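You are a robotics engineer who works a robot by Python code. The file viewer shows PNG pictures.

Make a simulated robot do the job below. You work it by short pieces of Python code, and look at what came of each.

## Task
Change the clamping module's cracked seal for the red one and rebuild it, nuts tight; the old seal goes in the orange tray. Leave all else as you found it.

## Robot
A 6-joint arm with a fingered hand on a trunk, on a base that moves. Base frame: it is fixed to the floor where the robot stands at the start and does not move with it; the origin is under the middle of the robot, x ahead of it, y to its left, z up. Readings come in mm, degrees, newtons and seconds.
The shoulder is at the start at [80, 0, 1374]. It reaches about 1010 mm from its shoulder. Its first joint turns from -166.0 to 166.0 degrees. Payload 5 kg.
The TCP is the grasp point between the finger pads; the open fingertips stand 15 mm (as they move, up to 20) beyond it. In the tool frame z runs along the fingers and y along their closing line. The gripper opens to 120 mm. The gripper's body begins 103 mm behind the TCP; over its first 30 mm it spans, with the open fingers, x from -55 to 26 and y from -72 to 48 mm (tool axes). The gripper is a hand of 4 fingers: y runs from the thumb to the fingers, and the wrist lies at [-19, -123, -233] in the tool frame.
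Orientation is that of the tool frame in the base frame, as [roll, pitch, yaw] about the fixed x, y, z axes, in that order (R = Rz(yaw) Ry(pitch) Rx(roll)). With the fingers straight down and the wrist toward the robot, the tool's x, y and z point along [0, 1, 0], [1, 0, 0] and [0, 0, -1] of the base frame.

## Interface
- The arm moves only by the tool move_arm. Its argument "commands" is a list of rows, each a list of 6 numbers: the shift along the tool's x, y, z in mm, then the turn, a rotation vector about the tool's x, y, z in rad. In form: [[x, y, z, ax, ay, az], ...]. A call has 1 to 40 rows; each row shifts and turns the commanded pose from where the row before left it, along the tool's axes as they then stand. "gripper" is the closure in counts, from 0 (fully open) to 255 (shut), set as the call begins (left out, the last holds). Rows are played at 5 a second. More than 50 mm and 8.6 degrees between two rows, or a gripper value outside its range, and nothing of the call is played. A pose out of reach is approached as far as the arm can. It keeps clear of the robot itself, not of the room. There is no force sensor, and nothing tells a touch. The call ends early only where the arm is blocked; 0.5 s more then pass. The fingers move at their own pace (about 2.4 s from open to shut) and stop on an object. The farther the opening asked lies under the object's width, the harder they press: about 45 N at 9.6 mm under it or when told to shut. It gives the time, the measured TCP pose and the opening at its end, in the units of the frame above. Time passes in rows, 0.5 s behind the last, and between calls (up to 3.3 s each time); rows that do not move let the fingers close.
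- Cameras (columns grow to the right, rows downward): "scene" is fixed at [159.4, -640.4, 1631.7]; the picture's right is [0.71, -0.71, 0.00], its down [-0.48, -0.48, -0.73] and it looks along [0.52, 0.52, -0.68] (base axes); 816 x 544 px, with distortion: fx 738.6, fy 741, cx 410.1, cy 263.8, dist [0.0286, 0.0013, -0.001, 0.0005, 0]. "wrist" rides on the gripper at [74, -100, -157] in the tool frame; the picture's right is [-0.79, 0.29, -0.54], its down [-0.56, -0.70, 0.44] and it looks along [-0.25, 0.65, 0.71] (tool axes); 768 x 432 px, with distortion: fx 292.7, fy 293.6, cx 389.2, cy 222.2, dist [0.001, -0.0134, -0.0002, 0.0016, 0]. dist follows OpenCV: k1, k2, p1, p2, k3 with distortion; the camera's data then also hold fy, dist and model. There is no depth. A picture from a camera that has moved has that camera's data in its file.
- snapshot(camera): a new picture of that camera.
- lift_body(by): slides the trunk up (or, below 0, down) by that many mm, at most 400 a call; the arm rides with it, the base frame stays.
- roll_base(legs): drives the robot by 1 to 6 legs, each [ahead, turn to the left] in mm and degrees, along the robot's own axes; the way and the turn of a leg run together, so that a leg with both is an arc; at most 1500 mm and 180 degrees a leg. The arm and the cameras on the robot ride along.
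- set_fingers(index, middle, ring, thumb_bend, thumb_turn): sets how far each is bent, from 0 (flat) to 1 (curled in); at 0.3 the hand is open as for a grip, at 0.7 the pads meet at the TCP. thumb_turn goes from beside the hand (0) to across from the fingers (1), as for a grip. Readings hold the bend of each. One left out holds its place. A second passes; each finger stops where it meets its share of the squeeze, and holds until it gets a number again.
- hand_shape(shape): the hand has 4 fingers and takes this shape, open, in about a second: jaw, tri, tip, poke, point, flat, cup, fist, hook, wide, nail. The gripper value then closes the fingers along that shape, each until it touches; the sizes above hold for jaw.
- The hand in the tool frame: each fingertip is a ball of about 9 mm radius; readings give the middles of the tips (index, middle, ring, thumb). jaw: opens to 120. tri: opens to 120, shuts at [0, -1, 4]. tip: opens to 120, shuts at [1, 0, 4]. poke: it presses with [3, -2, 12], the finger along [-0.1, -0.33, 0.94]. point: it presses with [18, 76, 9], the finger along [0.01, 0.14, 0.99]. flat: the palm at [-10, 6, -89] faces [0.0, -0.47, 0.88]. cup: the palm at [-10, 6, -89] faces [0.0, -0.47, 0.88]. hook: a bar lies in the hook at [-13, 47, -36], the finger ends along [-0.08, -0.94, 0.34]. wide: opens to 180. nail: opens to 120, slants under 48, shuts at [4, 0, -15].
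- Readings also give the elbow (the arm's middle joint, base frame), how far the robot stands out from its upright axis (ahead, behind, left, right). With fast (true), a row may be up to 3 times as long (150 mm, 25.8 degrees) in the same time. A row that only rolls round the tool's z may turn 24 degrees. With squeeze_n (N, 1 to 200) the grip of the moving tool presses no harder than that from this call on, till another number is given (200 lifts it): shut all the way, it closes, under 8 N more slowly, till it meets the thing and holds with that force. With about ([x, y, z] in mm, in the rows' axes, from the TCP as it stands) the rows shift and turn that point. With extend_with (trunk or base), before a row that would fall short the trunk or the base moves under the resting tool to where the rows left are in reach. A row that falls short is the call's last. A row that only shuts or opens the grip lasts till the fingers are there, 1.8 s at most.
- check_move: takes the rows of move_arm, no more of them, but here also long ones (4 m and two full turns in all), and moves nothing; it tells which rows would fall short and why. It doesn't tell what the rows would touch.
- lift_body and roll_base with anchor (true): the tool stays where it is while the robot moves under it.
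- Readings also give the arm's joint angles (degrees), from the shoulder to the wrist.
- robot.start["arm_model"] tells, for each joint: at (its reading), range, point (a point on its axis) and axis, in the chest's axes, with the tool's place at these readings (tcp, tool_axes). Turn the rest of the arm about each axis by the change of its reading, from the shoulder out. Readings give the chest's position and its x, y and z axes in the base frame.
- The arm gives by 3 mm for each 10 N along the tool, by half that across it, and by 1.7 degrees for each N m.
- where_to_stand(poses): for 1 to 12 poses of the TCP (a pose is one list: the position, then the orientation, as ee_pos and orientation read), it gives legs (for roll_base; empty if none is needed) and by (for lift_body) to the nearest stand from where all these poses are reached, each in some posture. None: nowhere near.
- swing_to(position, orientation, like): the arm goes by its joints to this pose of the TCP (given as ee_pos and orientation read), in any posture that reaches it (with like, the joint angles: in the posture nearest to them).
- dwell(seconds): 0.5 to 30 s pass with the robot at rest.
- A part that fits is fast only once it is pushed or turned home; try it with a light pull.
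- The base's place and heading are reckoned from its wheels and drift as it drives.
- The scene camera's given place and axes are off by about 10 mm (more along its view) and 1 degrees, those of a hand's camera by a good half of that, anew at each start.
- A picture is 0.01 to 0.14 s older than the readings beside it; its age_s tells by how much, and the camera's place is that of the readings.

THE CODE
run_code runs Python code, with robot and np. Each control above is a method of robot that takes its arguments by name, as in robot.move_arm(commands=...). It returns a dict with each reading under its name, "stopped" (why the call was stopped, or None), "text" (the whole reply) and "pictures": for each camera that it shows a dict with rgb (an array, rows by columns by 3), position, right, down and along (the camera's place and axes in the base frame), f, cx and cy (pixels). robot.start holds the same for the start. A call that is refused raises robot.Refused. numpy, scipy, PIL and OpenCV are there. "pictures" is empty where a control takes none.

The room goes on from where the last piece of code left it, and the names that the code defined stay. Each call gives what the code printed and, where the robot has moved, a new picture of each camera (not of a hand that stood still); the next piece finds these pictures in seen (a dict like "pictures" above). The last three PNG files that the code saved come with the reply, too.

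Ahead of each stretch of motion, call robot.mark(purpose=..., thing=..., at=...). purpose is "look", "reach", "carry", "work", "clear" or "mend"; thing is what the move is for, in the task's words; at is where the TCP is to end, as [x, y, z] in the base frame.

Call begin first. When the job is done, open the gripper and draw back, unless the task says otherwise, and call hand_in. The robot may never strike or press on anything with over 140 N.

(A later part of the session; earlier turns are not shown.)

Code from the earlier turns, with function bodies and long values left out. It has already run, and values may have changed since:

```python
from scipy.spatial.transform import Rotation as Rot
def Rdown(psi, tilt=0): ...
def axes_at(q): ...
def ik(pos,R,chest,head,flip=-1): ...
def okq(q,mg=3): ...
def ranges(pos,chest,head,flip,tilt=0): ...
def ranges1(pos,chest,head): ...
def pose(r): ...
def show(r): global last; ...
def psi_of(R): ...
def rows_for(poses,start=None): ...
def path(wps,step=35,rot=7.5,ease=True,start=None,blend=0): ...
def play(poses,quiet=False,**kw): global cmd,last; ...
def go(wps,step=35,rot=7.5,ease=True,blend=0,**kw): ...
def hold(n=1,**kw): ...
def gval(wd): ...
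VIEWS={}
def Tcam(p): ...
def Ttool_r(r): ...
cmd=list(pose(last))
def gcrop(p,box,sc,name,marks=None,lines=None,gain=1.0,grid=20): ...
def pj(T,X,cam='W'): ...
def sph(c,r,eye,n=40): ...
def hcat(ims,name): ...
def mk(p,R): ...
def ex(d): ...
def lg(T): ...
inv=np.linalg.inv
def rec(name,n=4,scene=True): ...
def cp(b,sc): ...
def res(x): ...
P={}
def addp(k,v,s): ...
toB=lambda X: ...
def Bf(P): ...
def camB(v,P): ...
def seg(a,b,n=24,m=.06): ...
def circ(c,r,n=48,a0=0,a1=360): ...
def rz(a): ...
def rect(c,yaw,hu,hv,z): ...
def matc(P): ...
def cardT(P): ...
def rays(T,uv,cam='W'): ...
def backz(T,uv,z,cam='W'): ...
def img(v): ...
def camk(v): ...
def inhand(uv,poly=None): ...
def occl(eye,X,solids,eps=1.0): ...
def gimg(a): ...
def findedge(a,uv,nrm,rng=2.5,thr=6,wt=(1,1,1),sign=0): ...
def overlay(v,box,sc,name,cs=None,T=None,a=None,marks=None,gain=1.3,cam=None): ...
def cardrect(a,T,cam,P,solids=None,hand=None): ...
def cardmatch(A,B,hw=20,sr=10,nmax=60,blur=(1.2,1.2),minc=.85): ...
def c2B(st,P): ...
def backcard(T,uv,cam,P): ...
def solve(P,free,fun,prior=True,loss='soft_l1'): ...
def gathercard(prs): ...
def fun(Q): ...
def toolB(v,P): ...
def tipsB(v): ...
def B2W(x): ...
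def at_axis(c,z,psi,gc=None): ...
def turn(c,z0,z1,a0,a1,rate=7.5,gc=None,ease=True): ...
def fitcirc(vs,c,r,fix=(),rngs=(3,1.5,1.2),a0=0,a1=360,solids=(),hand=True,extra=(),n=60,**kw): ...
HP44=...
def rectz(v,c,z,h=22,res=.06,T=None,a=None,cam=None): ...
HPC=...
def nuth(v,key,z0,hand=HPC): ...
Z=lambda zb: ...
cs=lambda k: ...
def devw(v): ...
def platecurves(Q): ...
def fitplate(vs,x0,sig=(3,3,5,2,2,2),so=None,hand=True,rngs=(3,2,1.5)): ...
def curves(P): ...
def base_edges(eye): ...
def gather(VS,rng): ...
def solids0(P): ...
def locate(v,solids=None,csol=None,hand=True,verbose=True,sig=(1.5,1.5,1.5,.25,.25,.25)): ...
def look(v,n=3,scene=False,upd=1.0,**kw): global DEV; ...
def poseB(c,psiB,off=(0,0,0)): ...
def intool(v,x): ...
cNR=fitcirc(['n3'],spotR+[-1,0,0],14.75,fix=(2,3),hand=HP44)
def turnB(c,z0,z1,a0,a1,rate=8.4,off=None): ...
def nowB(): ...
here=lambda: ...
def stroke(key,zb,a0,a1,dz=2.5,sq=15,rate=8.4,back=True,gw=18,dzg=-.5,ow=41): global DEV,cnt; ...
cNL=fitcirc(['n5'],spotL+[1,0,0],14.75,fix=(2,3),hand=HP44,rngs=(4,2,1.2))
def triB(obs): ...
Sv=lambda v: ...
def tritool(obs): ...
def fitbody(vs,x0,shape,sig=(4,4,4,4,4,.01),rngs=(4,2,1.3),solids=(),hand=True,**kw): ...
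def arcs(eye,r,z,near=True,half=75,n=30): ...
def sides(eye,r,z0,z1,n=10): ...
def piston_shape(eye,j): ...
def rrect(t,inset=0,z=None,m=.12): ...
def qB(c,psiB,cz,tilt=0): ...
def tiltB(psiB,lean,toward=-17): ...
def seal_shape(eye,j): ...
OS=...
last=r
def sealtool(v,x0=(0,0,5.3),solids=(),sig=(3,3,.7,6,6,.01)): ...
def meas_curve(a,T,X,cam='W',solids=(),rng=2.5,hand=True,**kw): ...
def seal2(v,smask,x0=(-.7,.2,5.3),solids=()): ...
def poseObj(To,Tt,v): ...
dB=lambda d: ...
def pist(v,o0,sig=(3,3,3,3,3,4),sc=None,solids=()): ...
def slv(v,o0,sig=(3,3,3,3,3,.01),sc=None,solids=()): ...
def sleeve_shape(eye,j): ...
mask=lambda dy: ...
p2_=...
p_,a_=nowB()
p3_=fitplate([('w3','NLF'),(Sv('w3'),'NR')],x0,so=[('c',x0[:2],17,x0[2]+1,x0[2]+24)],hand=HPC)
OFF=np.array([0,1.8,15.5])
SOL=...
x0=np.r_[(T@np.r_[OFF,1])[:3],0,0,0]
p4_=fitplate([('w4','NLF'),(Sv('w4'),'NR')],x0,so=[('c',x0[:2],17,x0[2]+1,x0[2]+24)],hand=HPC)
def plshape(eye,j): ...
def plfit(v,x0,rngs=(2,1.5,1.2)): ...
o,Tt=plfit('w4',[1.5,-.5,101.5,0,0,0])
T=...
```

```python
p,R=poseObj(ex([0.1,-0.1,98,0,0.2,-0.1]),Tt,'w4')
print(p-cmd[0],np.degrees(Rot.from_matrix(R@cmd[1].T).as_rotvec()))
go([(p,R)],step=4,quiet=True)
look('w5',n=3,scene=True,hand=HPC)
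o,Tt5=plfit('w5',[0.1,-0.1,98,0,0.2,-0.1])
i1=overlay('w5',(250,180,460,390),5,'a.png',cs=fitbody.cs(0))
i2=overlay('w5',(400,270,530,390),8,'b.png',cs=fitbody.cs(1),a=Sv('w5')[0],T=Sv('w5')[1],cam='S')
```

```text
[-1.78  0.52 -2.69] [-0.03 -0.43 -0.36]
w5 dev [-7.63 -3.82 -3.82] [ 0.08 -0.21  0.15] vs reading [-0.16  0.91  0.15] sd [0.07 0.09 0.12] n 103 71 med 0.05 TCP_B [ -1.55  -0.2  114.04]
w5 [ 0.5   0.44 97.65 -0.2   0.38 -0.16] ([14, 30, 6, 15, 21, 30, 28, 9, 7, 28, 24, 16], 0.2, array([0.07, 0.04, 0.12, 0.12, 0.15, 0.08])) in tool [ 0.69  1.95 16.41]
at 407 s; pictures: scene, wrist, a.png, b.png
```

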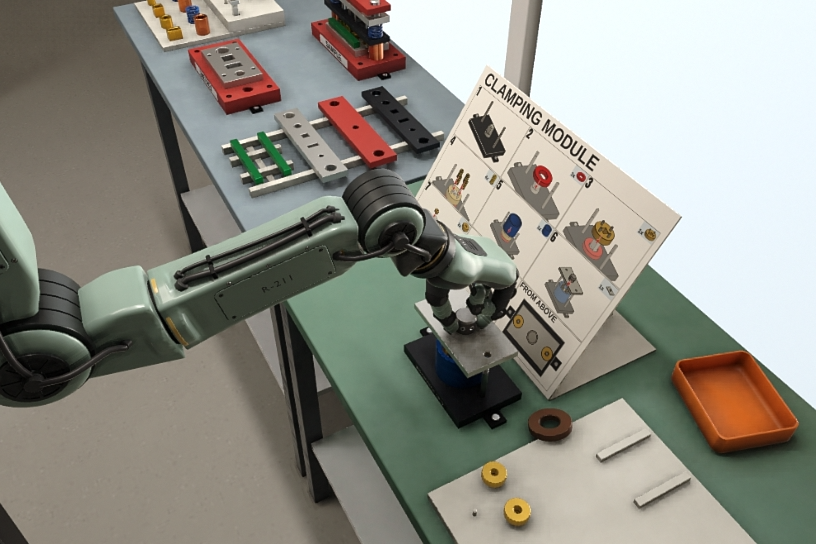

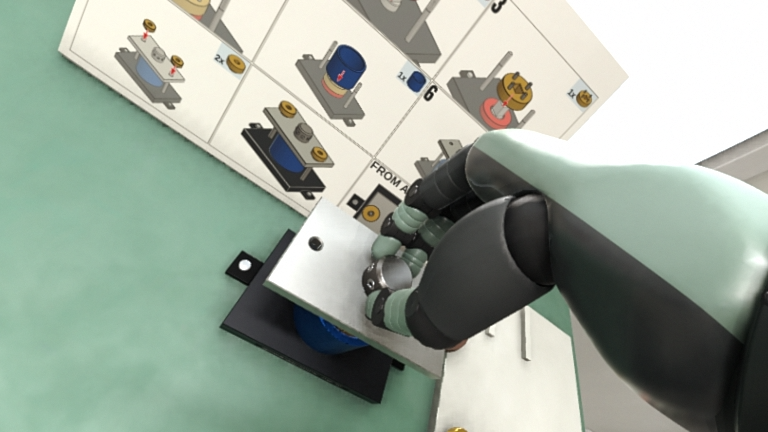

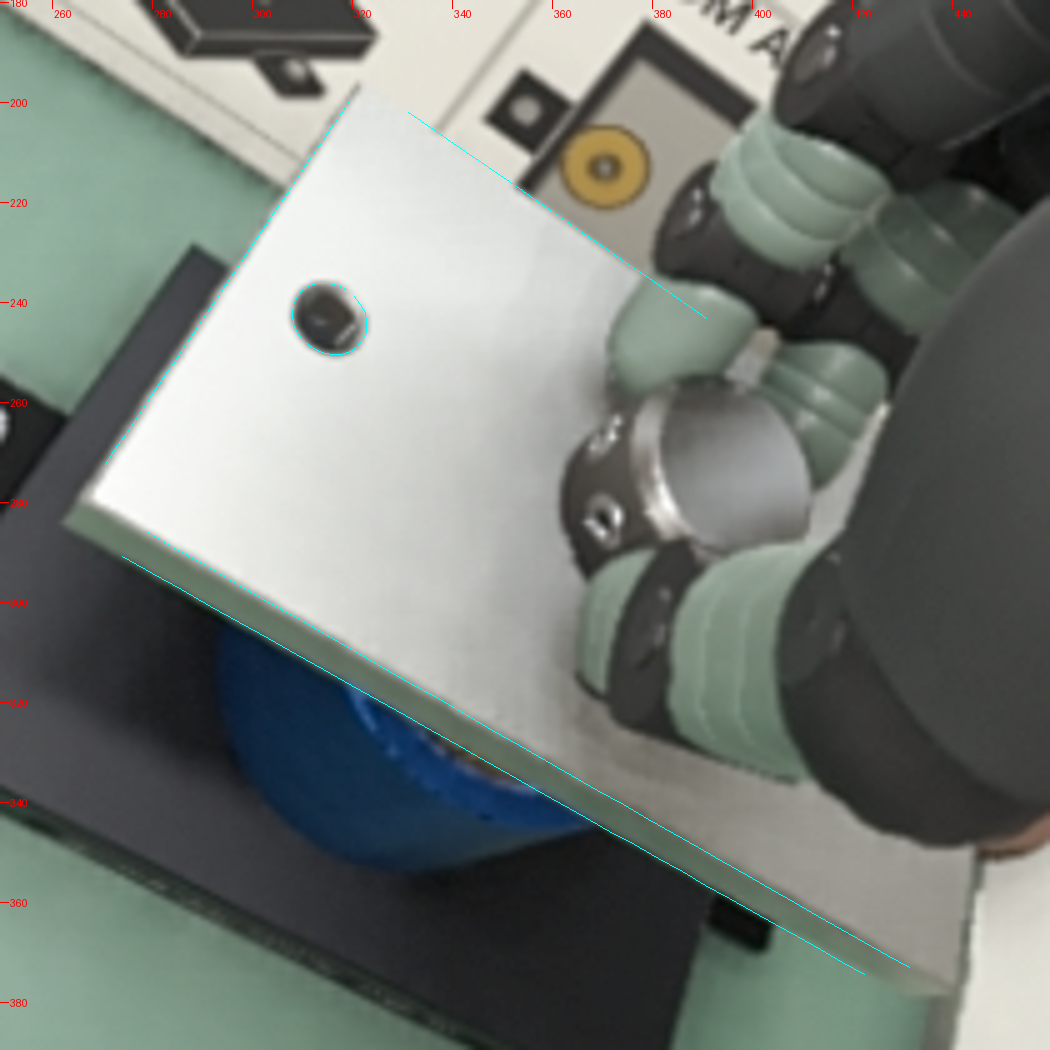

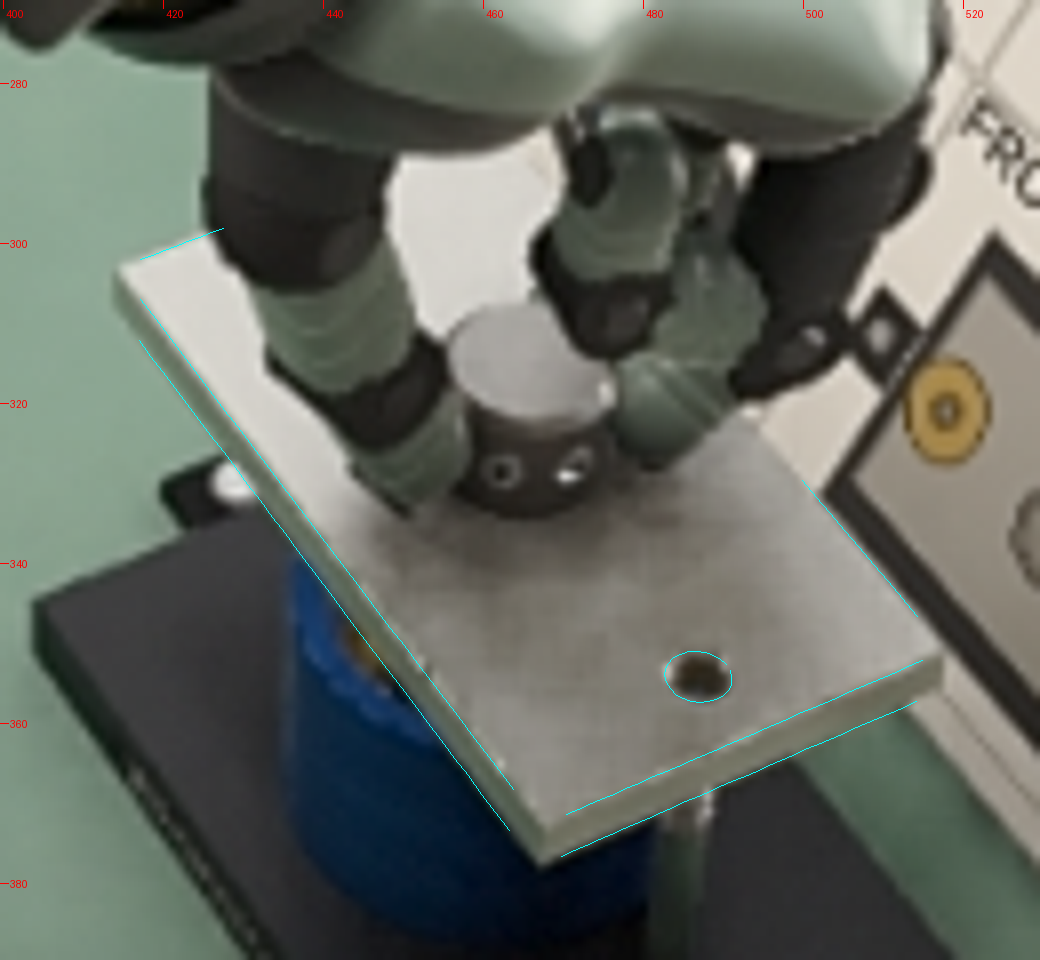

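```python
go([(cmd[0]+dB([-.3,-.4,-7]),cmd[1])],step=3.5,quiet=True)
look('w6',n=2,scene=True,hand=HPC)
o,Tt6=plfit('w6',[0.1,0,90.7,0,0.3,-0.1])
if o[2]<92 and abs(o[3])<1.2 and abs(o[4])<1.5:
    go([(cmd[0]+dB([-.5*(o[0]-.1),-.5*(o[1]+.1),74.2-o[2]]),cmd[1])],step=6)
    SOL[0]=('b',(0,0),40,70,66,76);SOL[-1]=('c',(0,0),17,76,98);CSOL=[((-38,-60,14),(38,60,88)),((-41,-71,64),(41,71,80))]
    look('w7',n=3,scene=True,hand=HPC)
    o,Tt7=plfit('w7',[0.1,0,75,0,0,-0.1])
    v='w7'
else: v='w6'
i1=overlay(v,(250,180,460,390),5,'a.png',cs=fitbody.cs(0))
i2=overlay(v,(400,280,530,410),8,'b.png',cs=fitbody.cs(1),a=Sv(v)[0],T=Sv(v)[1],cam='S')
```

```text
w6 dev [-7.3  -4.64 -4.48] [ 0.12 -0.24  0.16] vs reading [-1.72 -0.38  1.  ] sd [0.06 0.09 0.12] n 101 77 med 0.06 TCP_B [ -1.3   -1.29 106.38]
w6 [ 0.78 -0.58 89.59 -0.25  0.43 -0.33] ([14, 30, 7, 15, 21, 30, 30, 5, 7, 28, 30, 18], 0.2, array([0.07, 0.04, 0.12, 0.12, 0.15, 0.08])) in tool [ 0.77  1.98 16.8 ]
t 409.3 pos [ 670. -234.  914.] psi -17.2 dpos [-9.57 -3.93 -3.98] drot [-0.23  0.24 -0.22] w 19.7 tips [[12.2, 19.4, 5.1], [-11.7, 19.1, 3.8], [-33.3, -5.1, -77.8], [0.3, -19.5, 2.8]] q [-8.2, -2.6, 0.0, 101.2, 3.2, -61.4, -5.5] chest [143.4, -38.9, 1541.6]
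w7 dev [-8.43 -4.23 -4.01] [ 0.06 -0.24  0.16] vs reading [0.05 1.18 0.04] sd [0.06 0.07 0.12] n 107 66 med 0.05 TCP_B [-2.84 -0.98 91.45]
w7 [-0.7  -0.33 75.02  0.   -0.15 -0.26] ([14, 30, 10, 15, 22, 30, 30, 9, 6, 30, 28, 15], 0.17, array([0.07, 0.04, 0.12, 0.12, 0.14, 0.08])) in tool [ 0.71  2.03 16.45]
at 409 s; pictures: scene, wrist, a.png, b.png
```

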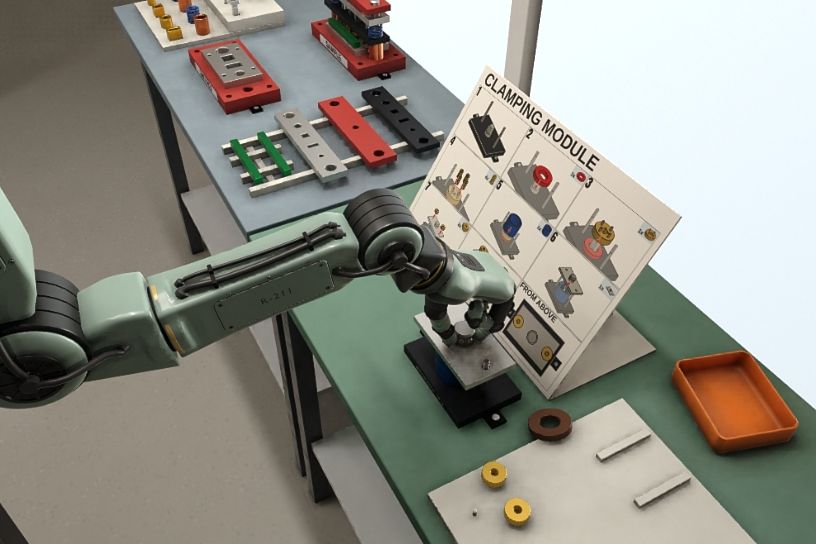

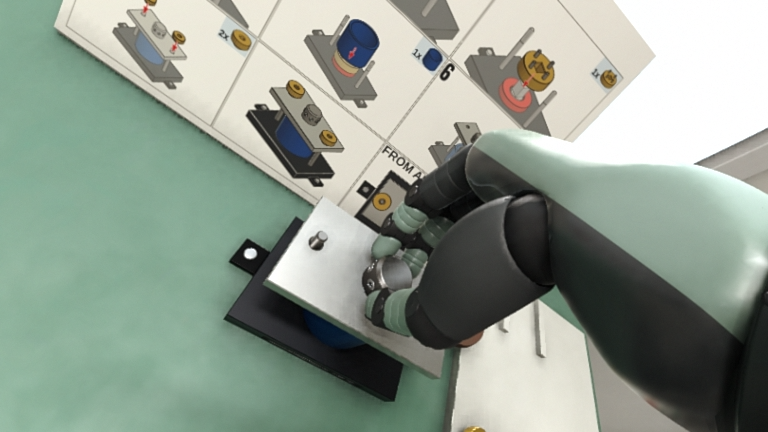

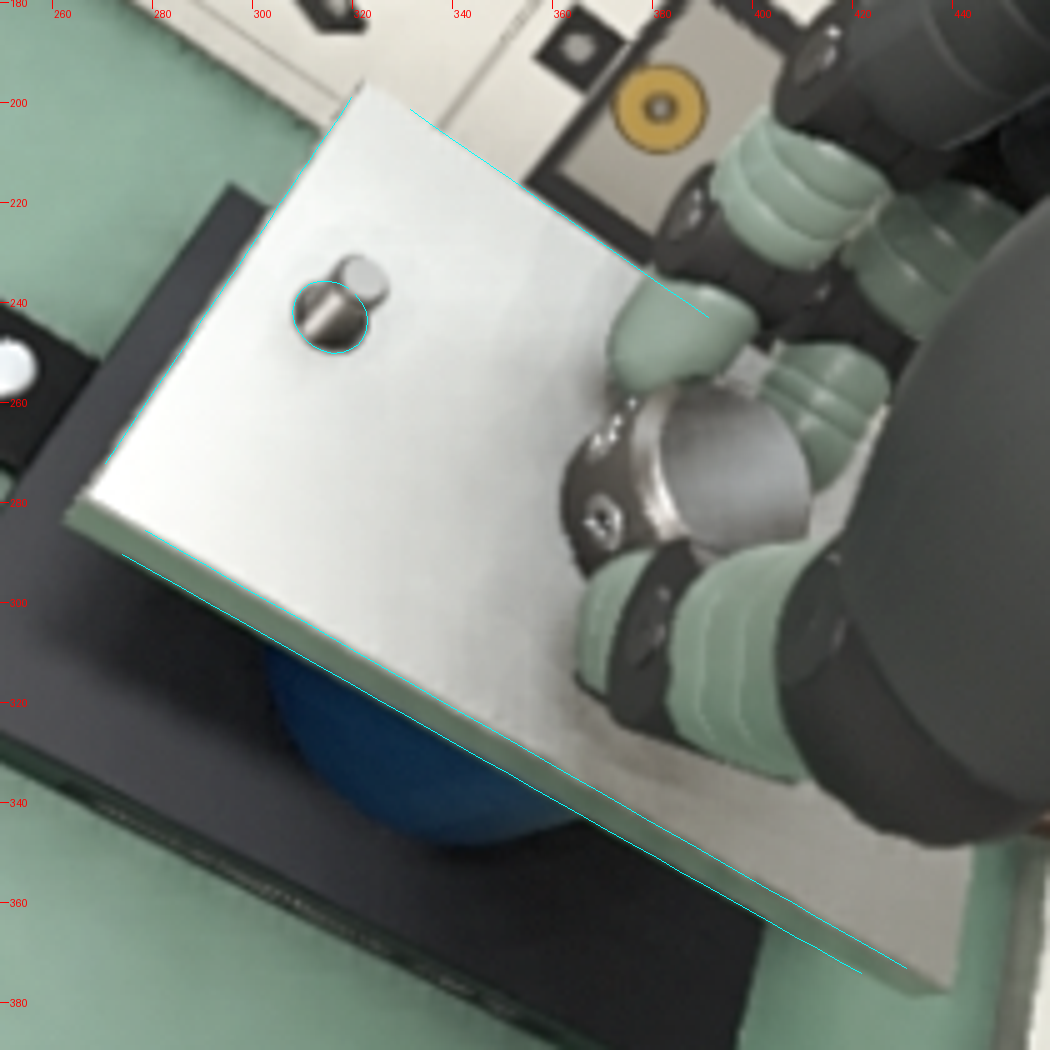

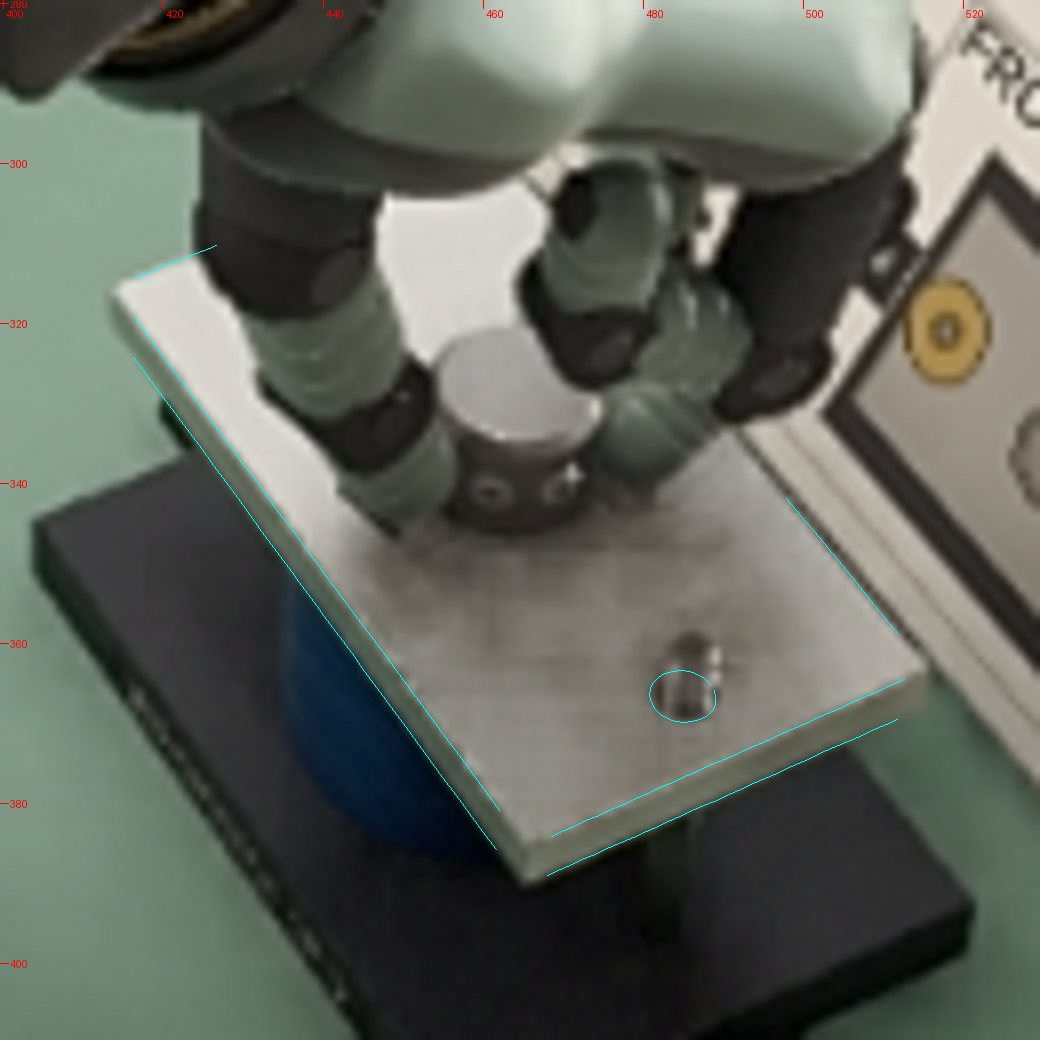

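```python
robot.mark(purpose='clear',thing='top plate',at=list(B2W([0,0,118])))
hold(2,gripper=gval(46),quiet=True)
DEV=np.array([-8.6,-3.6,-3.0])
p_,a_=nowB()
GC=np.array([1.0,1.2,0])
go([poseB([p_[0],p_[1],118],0)],step=18,quiet=True)
robot.mark(purpose='reach',thing='right nut',at=list(B2W([*cNR[:2],26])))
go([poseB([-35,-110,118],0),poseB([cNR[0],cNR[1],80],0,GC),poseB([cNR[0],cNR[1],52],0,GC)],step=38,blend=25)
look('y0',n=3,scene=True,hand=HP44)
c=fitcirc(['y0'],cNR[:3],14.75,fix=(2,3),hand=HP44);print(c,fitcirc.info,intool('y0',c[:3]))
c2=fitcirc(['y0'],cNL[:3],14.75,fix=(2,3),hand=HP44);print(c2,fitcirc.info)
overlay('y0',(230,180,470,400),4.5,'a.png',cs=[circ(c[:3],14.75,40),circ(c2[:3],14.75,40)])
for v in ['n1','n2','n3','n4','n5']: print(v,toolB(v,P)[:3,3],psi_of(toolB(v,P)[:3,:3]),VIEWS[v]['r']['width'])
```

```text
t 414.0 pos [ 554.  -426.8  871.7] psi -16.7 dpos [-10.7   -4.94  -5.9 ] drot [ 0.14  0.1  -0.07] w 46.0 tips [[10.3, 32.2, 5.6], [-10.5, 32.0, 4.3], [-32.4, -8.6, -65.0], [0.0, -32.5, 2.6]] q [26.2, 2.5, 0.0, 88.7, 25.5, -63.6, -45.6] chest [142.0, -38.9, 1543.8]
y0 dev [-9.47 -3.65 -3.97] [ 0.01  0.17 -0.05] vs reading [ 1.59  0.81 -1.93] sd [0.07 0.06 0.11] n 18 100 med 0.09 TCP_B [ -59.14 -217.36   51.03]
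[ -58.02 -215.91   25.96   14.75] (43, 0.18, array([0.07, 0.07, 0.  , 0.  ])) [ 1.38  1.13 25.07]
[ -53.92 -162.52   25.96   14.75] (58, 0.24, array([0.06, 0.06, 0.  , 0.  ]))
n1 [  0.18 -57.58 113.4 ] 45.343153344475965 22.8
n2 [ -58.43 -217.28   30.78] -0.004259696960367035 22.8
n3 [ -58.68 -217.05   26.46] -0.017337599490478417 42.9
n4 [ -57.13 -166.6    31.3 ] 0.15383867734413822 24.9
n5 [ -57.16 -165.67   26.65] 0.14977603228786301 44.2
at 414 s; pictures: scene, wrist, a.png
```

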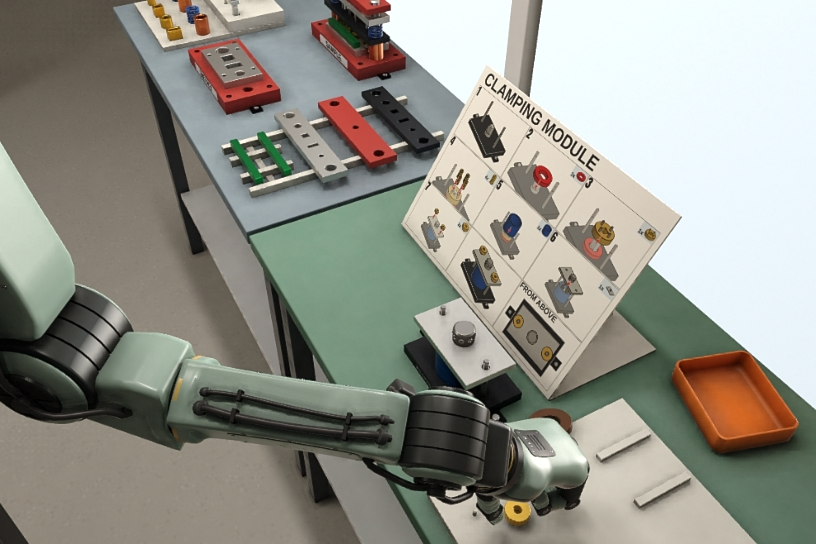

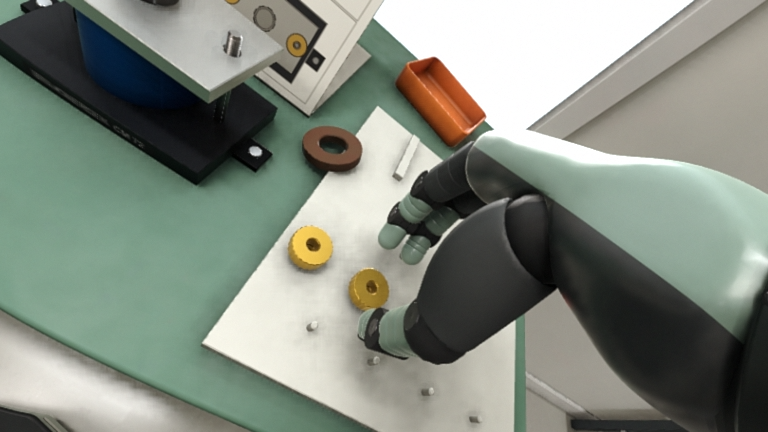

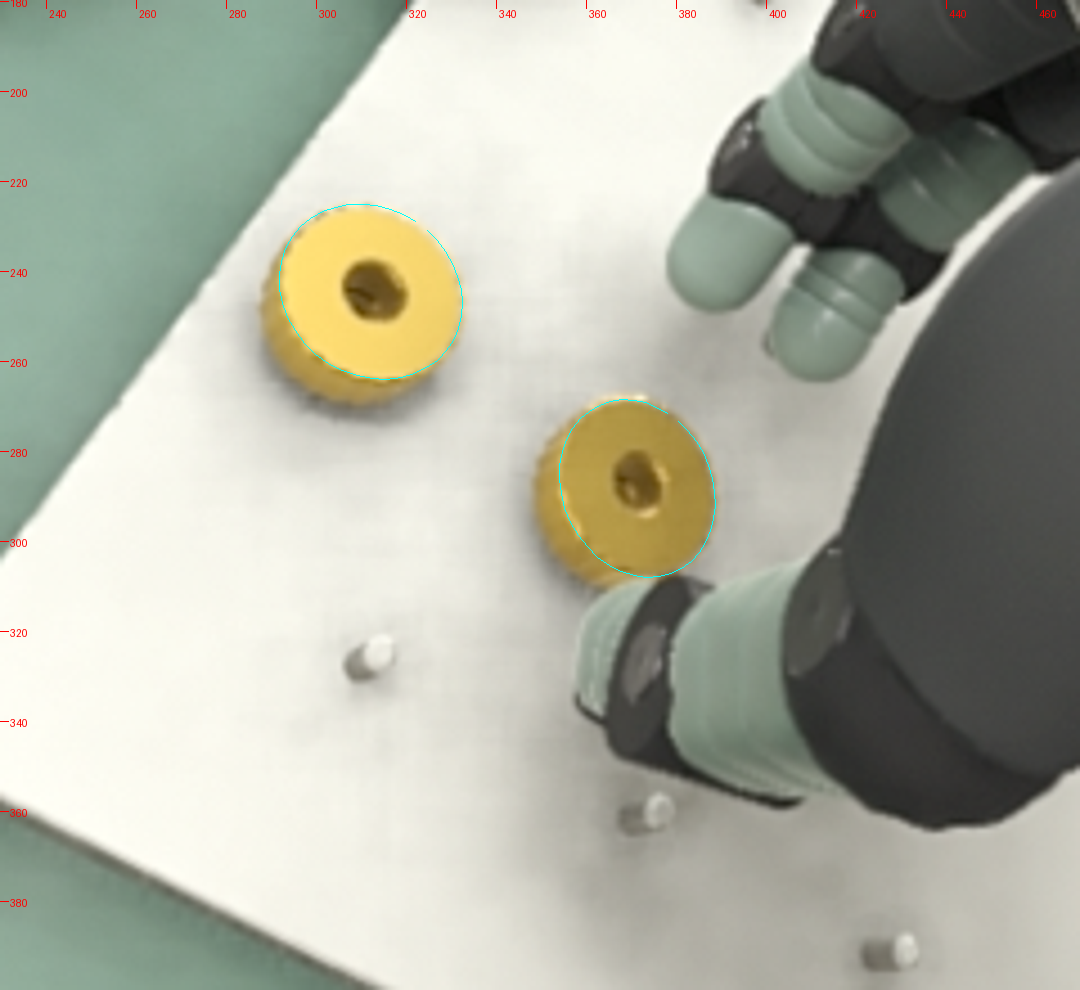

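```python
T=camB('y0',P)
def back(uv,z,T):
    from scipy.optimize import least_squares
    return least_squares(lambda x:(pj(T,np.array([[x[0],x[1],z]]))[0]-uv),[-80,-200]).x
for uv in [(309.5,328),(370.5,362),(424,392)]: print(back(np.array(uv),10.56,T))
cn=np.array([-57.6,-216.0,25.96])
go([poseB([cn[0],cn[1],26.3],0,GC)],step=14,gripper=gval(42),quiet=True)
look('y1',n=2,hand=HP44)
e=intool('y1',cn);print(e)
if np.abs(e-[1,1.2,.3]).max()<1.6:
    hold(1,gripper=255,squeeze_n=15,quiet=True);hold(1)
    look('y2',n=2,hand=HPC)
    overlay('y2',(300,200,470,370),6,'a.png',cs=[circ(cn,14.75,40)])
```

```text
[ -99.49 -190.99]
[ -99.57 -241.31]
[ -99.83 -291.17]
y1 dev [-8.35 -2.34 -2.35] [ 0.07  0.14 -0.02] vs reading [ 1.07  0.58 -0.23] sd [0.06 0.06 0.11] n 14 96 med 0.08 TCP_B [ -58.1  -215.42   27.93]
[-0.59  0.51  1.96]
at 415 s; pictures: scene, wrist
```

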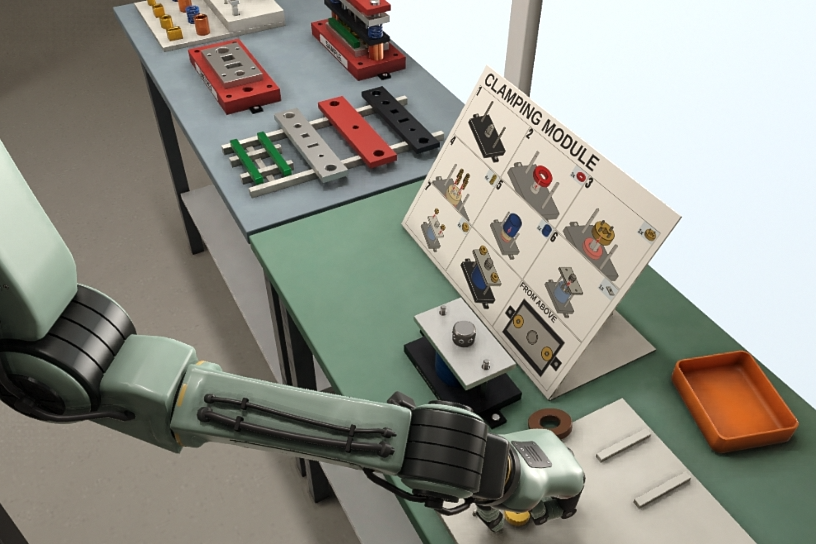

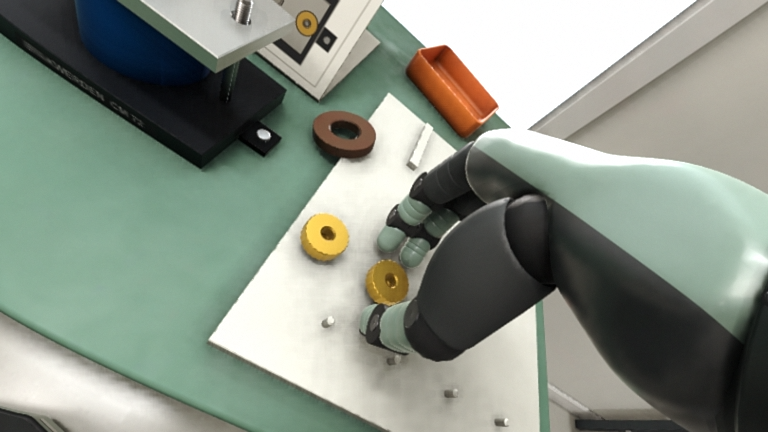

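```python
play([poseB([cn[0],cn[1],26.1],0,[.6,1.2,0])],quiet=True)
hold(1,gripper=255,squeeze_n=15,quiet=True);hold(1)
look('y2',n=2,hand=HPC)
c=fitcirc(['y2'],cn,14.75,fix=(2,3),hand=HPC);print(c,fitcirc.info,intool('y2',c[:3]))
overlay('y2',(300,200,470,370),6,'a.png',cs=[circ(c[:3],14.75,40),circ(c[:3],4.3,20)])
```

```text
t 417.3 pos [ 555.5 -425.7  848.4] psi -16.8 dpos [-8.6  -3.16 -2.65] drot [ 0.02  0.04 -0.17] w 17.8 tips [[11.7, 16.8, 6.4], [-10.5, 17.7, 4.2], [-32.9, -6.5, -73.6], [-0.5, -22.6, 4.4]] q [25.9, 2.9, 0.0, 84.0, 26.3, -59.6, -47.4] chest [141.7, -39.2, 1543.8]
y2 dev [-8.07 -1.93 -1.81] [0.01 0.09 0.  ] vs reading [ 1.34  0.15 -0.84] sd [0.06 0.06 0.11] n 11 94 med 0.08 TCP_B [ -58.66 -216.13   26.64]
[ -57.69 -216.62   25.96   14.75] (25, 0.26, array([0.11, 0.08, 0.  , 0.  ])) [-0.49  0.96  0.68]
at 417 s; pictures: scene, wrist, a.png
```

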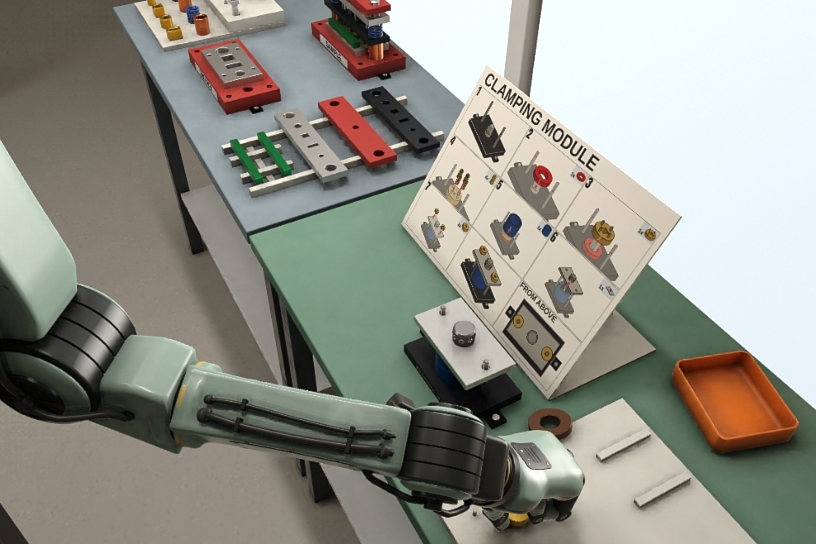

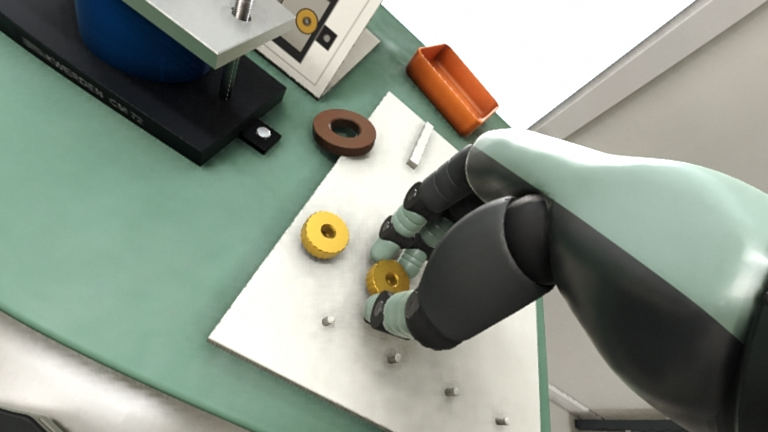

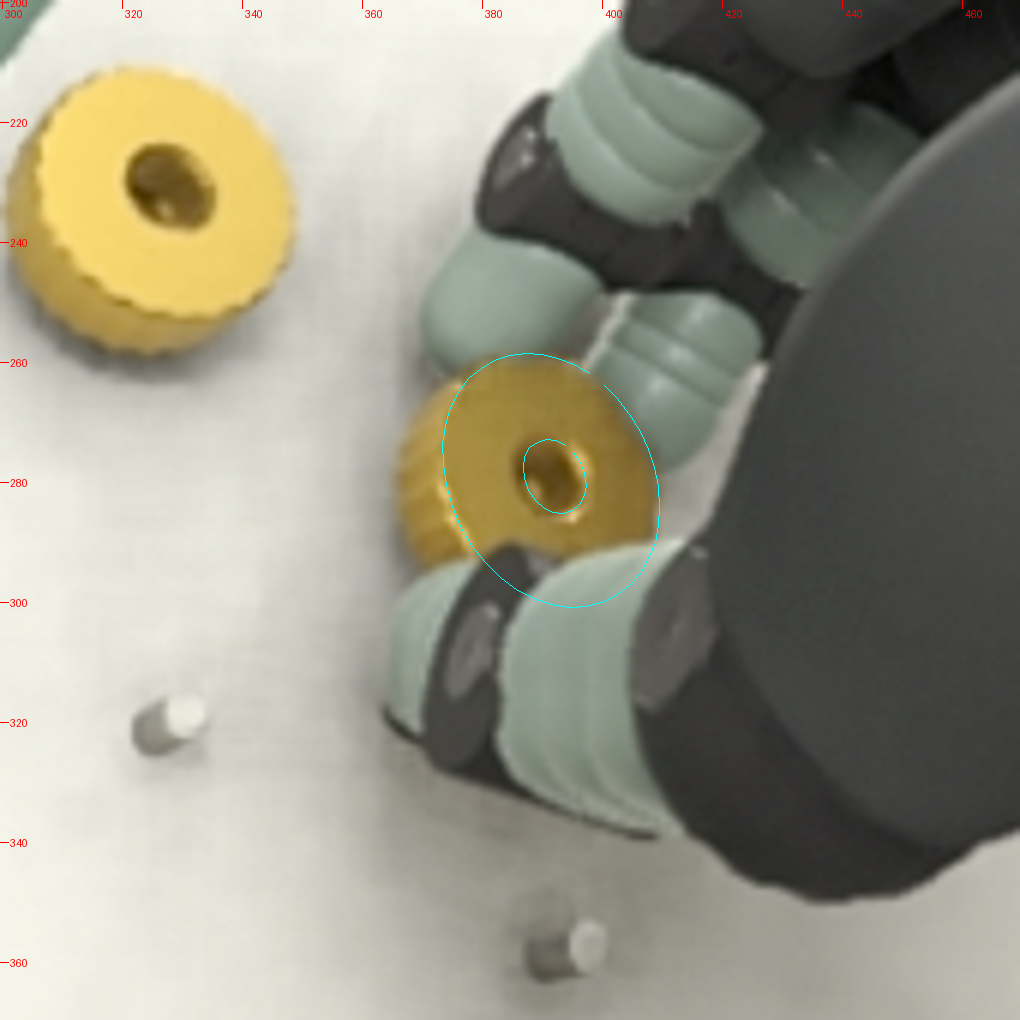

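```python
robot.mark(purpose='carry',thing='right nut',at=list(B2W([*P['nR'][:2],95.4])))
p_,a_=nowB()
go([poseB(p_+[0,0,14],a_)],step=9,quiet=True)
look('y3',n=2,hand=HPC)
def nut_shape(eye,j): return [circ([0,0,0],14.6,60),circ([0,0,0],4.4,20),arcs(eye,14.6,-9,half=75)]
def nuttool(v,x0=(-.3,1,.7),scene=False,sig=(3,3,.6,5,5,.01),solids=()):
    T=toolB(v,P);o=fitbody([v]+([Sv(v)] if scene else []),[*(T@np.r_[x0,1])[:3],0,0,0],nut_shape,sig=sig,rngs=(2.5,1.5,1.2),solids=solids,hand=HPC)
    Tt=inv(T)@ex(o);print(v,o,fitbody.info,'in tool',Tt[:3,3],'normal',Tt[:3,2]);return o,Tt
o,Tt=nuttool('y2');o,Tt=nuttool('y3')
overlay('y3',(330,220,450,340),8,'a.png',cs=fitbody.cs(0))
print(last['width'])
if abs(Tt[2,2])>.995 and last['width']>15:
    OFF=Tt[:3,3].copy();DEV=np.array([-8.4,-3.4,-2.9])
    go([poseB([-55,-195,85],8,OFF),poseB([-15,-110,118],32,OFF),poseB([*P['nR'][:2],118],45,OFF),poseB([*P['nR'][:2],106.5],45,OFF)],step=26,blend=18)
    SOL=[('b',(0,0),40,70,66,76),('c',(0,0),38,15,70),('c',cNL,17,10,27),('c',(0,53.6),6,15,88),('c',(0,-53.6),17,15,108),('c',OS[:2],30,0,28),('c',(0,0),17,76,98)]
    look('y4',n=3,scene=True,hand=HPC)
    o,Tt=nuttool('y4',OFF)
    overlay('y4',(310,220,450,360),7,'b.png',cs=fitbody.cs(0)+[circ([*P['nR'][:2],86.8],3.3,20),circ([*P['nR'][:2],75],4,20)])
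    overlay('y4',(440,300,530,390),10,'c.png',cs=fitbody.cs(0)+[circ([*P['nR'][:2],86.8],3.3,20),circ([*P['nR'][:2],75],4,20)],a=Sv('y4')[0],T=Sv('y4')[1],cam='S')
```

```text
y3 dev [-7.99 -3.11 -2.45] [ 0.04  0.09 -0.  ] vs reading [ 0.6   0.79 -1.3 ] sd [0.07 0.06 0.12] n 15 94 med 0.09 TCP_B [ -58.24 -217.24   40.  ]
y2 [ -58.38 -215.6    26.07   -2.81   -2.14   -0.  ] ([21, 20, 16], 0.24, array([0.31, 0.2 , 0.46, 0.73, 0.81, 0.01])) in tool [0.52 0.27 0.57] normal [ 0.05 -0.04 -1.  ]
y3 [ -57.16 -216.8    40.03   -1.7     4.16   -0.  ] ([28, 12, 15], 0.32, array([0.33, 0.21, 0.49, 0.66, 0.68, 0.01])) in tool [ 0.44  1.08 -0.03] normal [ 0.03  0.07 -1.  ]
19.2
t 420.9 pos [ 658.6 -287.5  928.1] psi 28.3 dpos [-8.15 -4.58 -3.78] drot [-0.14 -0.02 -0.07] w 19.2 tips [[11.7, 17.6, 5.2], [-12.4, 17.8, 5.1], [-33.2, -5.0, -78.5], [-0.5, -21.9, 3.4]] q [8.7, 9.8, 0.0, 88.9, 33.8, -83.8, -66.4] chest [141.6, -39.3, 1543.8]
y4 dev [-7.97 -3.8  -3.76] [0.02 0.02 0.14] vs reading [ 0.6   0.52 -0.03] sd [0.11 0.08 0.2 ] n 88 48 med 0.04 TCP_B [  0.3  -54.76 105.61]
y4 [  0.21 -54.35 105.82  -1.12  -1.01   0.  ] ([24, 13, 15], 0.16, array([0.36, 0.12, 0.47, 0.84, 0.5 , 0.01])) in tool [ 0.35  0.23 -0.21] normal [ 0.03  0.   -1.  ]
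at 421 s; pictures: scene, wrist, a.png, b.png, c.png
```

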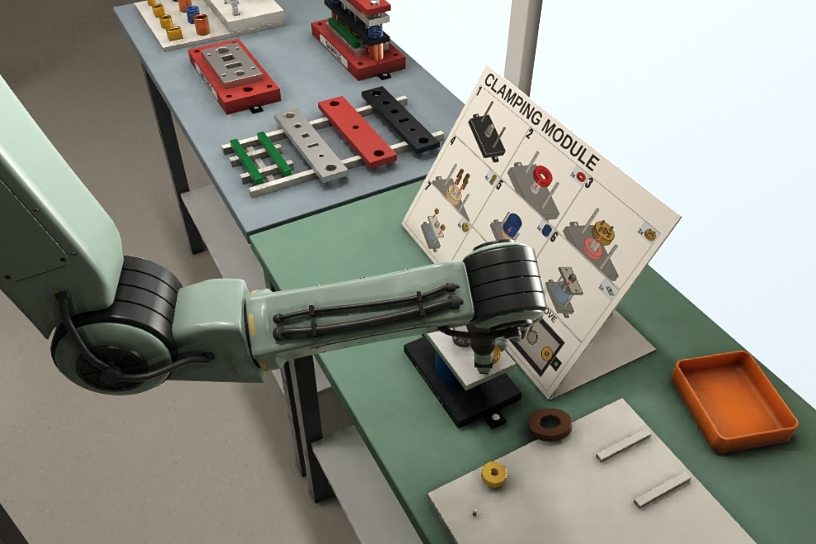

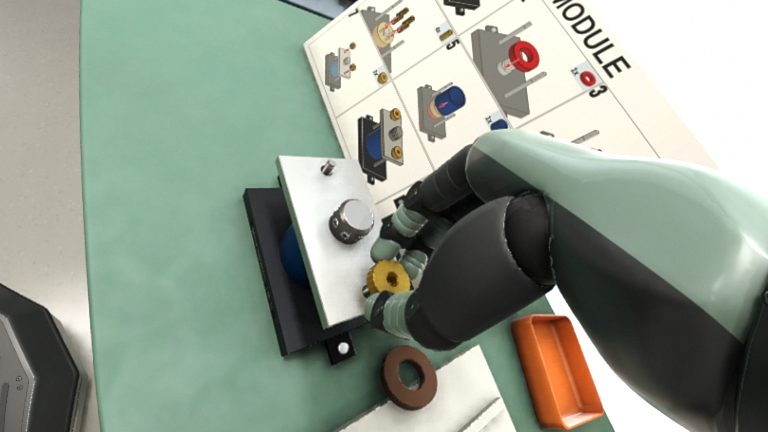

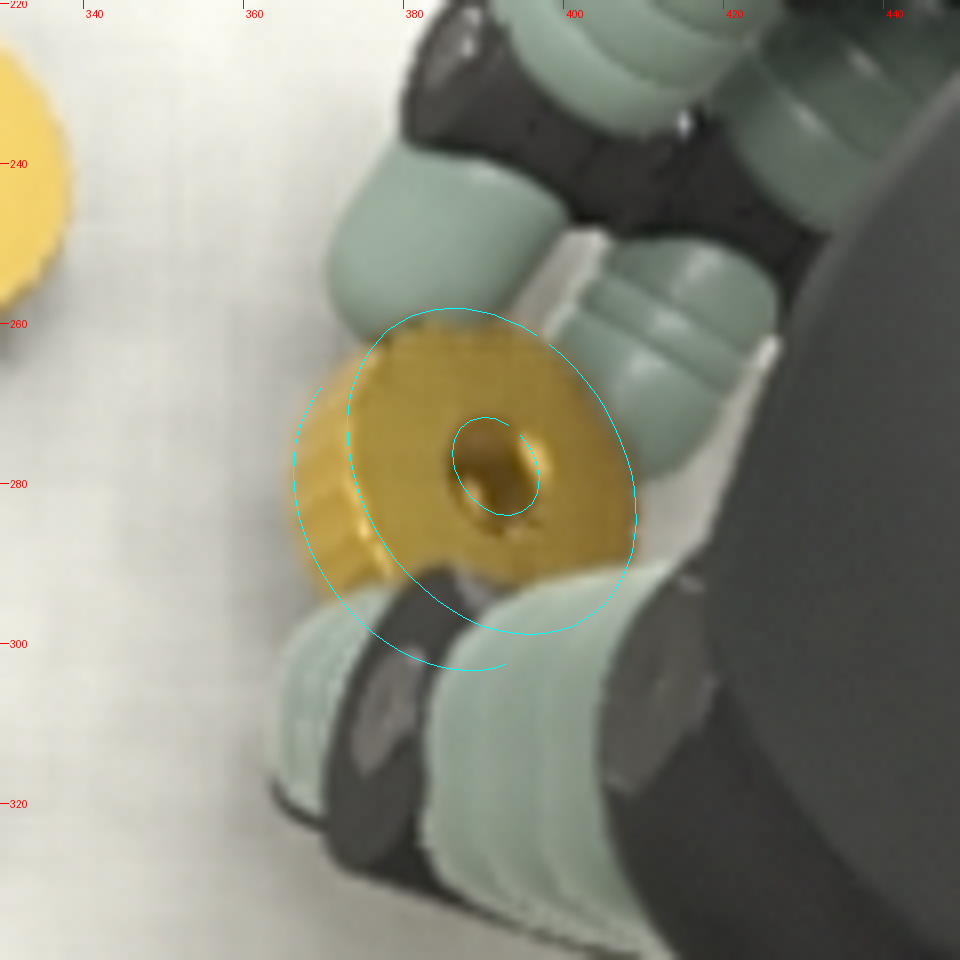

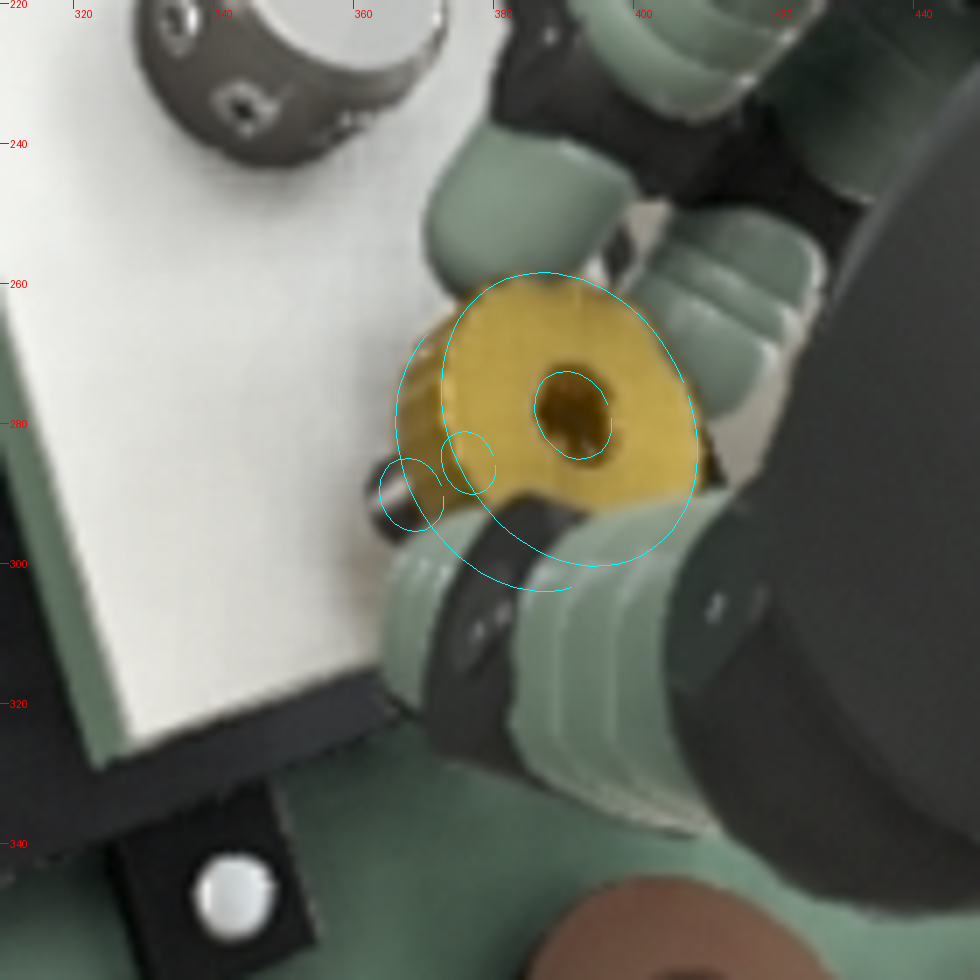

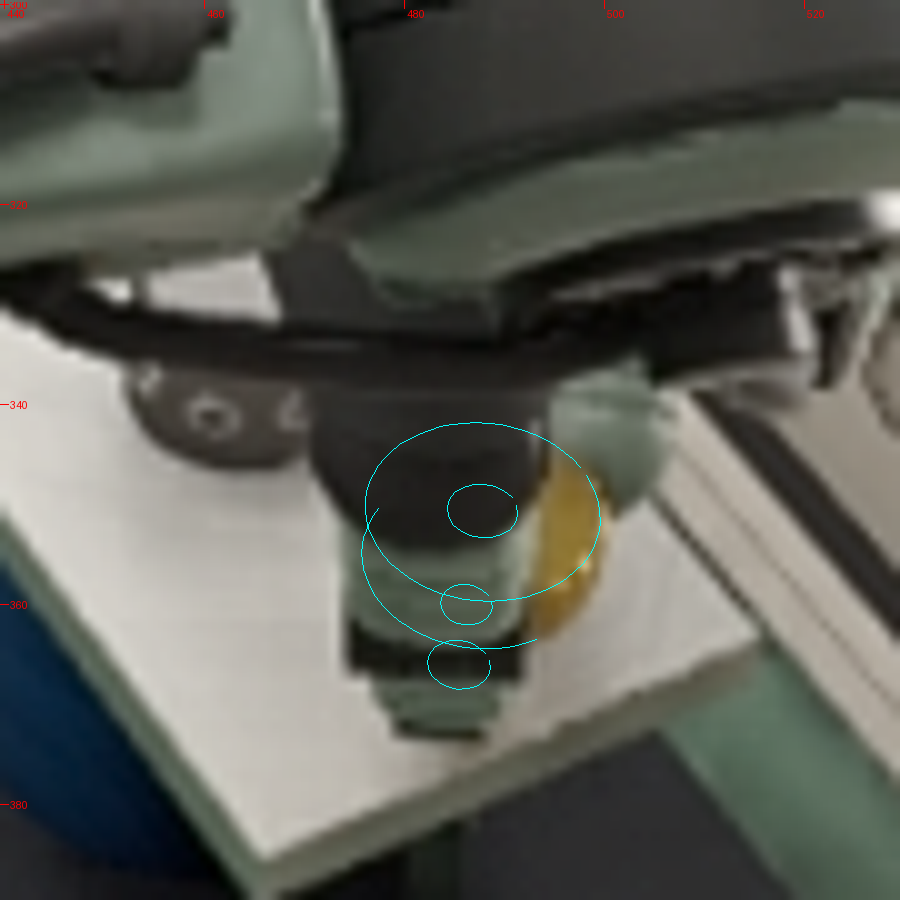

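```python
for v in ['s9b','s10b','s11b','s12b','s13b']:
    T=toolB(v,P);print(T[:3,3],psi_of(T[:3,:3]),VIEWS[v]['r']['width'],'nuth',nuth(v,'nR',T[2,3]))
    nuttool(v,(.5,1,0))
for v in ['s9a','s10a','s11a','s12a','s13a']:
    T=toolB(v,P);print(v,T[:3,3],psi_of(T[:3,:3]),VIEWS[v]['r']['width'],'nuth',nuth(v,'nR',T[2,3],HP44))
i1=overlay('s13b',(330,220,450,340),5,'a.png',cs=[circ([*P['nR'][:2],75],4,20)])
i2=overlay('y4',(330,220,450,340),5,'a.png',cs=[circ([*P['nR'][:2],75],4,20)])
hcat([i1,i2],'a.png')
```

```text
[ -2.24 -55.34  94.23] 44.480317718747216 21.7 nuth 91.26775479798287
s9b [ -2.34 -52.77  94.38   0.6   -1.85   0.  ] ([21, 15, 11], 0.18, array([0.37, 0.13, 0.47, 0.99, 0.6 , 0.01])) in tool [ 1.91  1.73 -0.13] normal [ 0.02 -0.02 -1.  ]
[ -2.2  -55.03  94.88] 44.56836987494119 20.6 nuth 91.76340857077025
s10b [ -2.78 -52.94  95.24   0.95  -1.65   0.  ] ([25, 15, 12], 0.17, array([0.38, 0.13, 0.48, 0.81, 0.52, 0.01])) in tool [ 1.9   1.06 -0.36] normal [ 0.01 -0.02 -1.  ]
[ -1.84 -55.5   95.32] 45.207088791522 21.3 nuth 92.48732453551854
s11b [ -2.77 -53.29  95.6    1.1   -1.55  -0.  ] ([25, 17, 13], 0.24, array([0.36, 0.12, 0.48, 0.81, 0.5 , 0.01])) in tool [ 2.21  0.91 -0.27] normal [ 0.01 -0.03 -1.  ]
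[ -0.44 -56.07  94.17] 45.44532967947343 22.4 nuth 95.10274295615093
s12b [ -0.27 -54.2   95.3    0.1   -0.86   0.  ] ([20, 15, 12], 0.24, array([0.39, 0.13, 0.49, 0.95, 0.61, 0.01])) in tool [ 1.19  1.46 -1.13] normal [ 0.01 -0.01 -1.  ]
[ -0.03 -56.24  97.11] 45.463633111364594 21.2 nuth 97.12594551974642
s13b [ -0.3  -54.4   97.28   2.02   0.16  -0.  ] ([26, 15, 14], 0.14, array([0.37, 0.13, 0.48, 0.76, 0.49, 0.01])) in tool [ 1.49  1.13 -0.17] normal [-0.03 -0.02 -1.  ]
s9a [ -2.86 -51.71  94.03] -56.673189830981 39.6 nuth 94.48476999420042
s10a [ -1.32 -54.27  93.57] -56.46111030767924 41.4 nuth 94.52667621812697
s11a [ -2.32 -51.9   94.26] -57.49930489464237 41.1 nuth 94.22322747100644
s12a [ -1.29 -52.59  93.45] -57.331952633326 41.9 nuth 95.00402310956899
s13a [ -0.86 -54.15  95.35] -57.48713198978851 41.5 nuth 95.62167870779537
at 421 s; pictures: a.png
```

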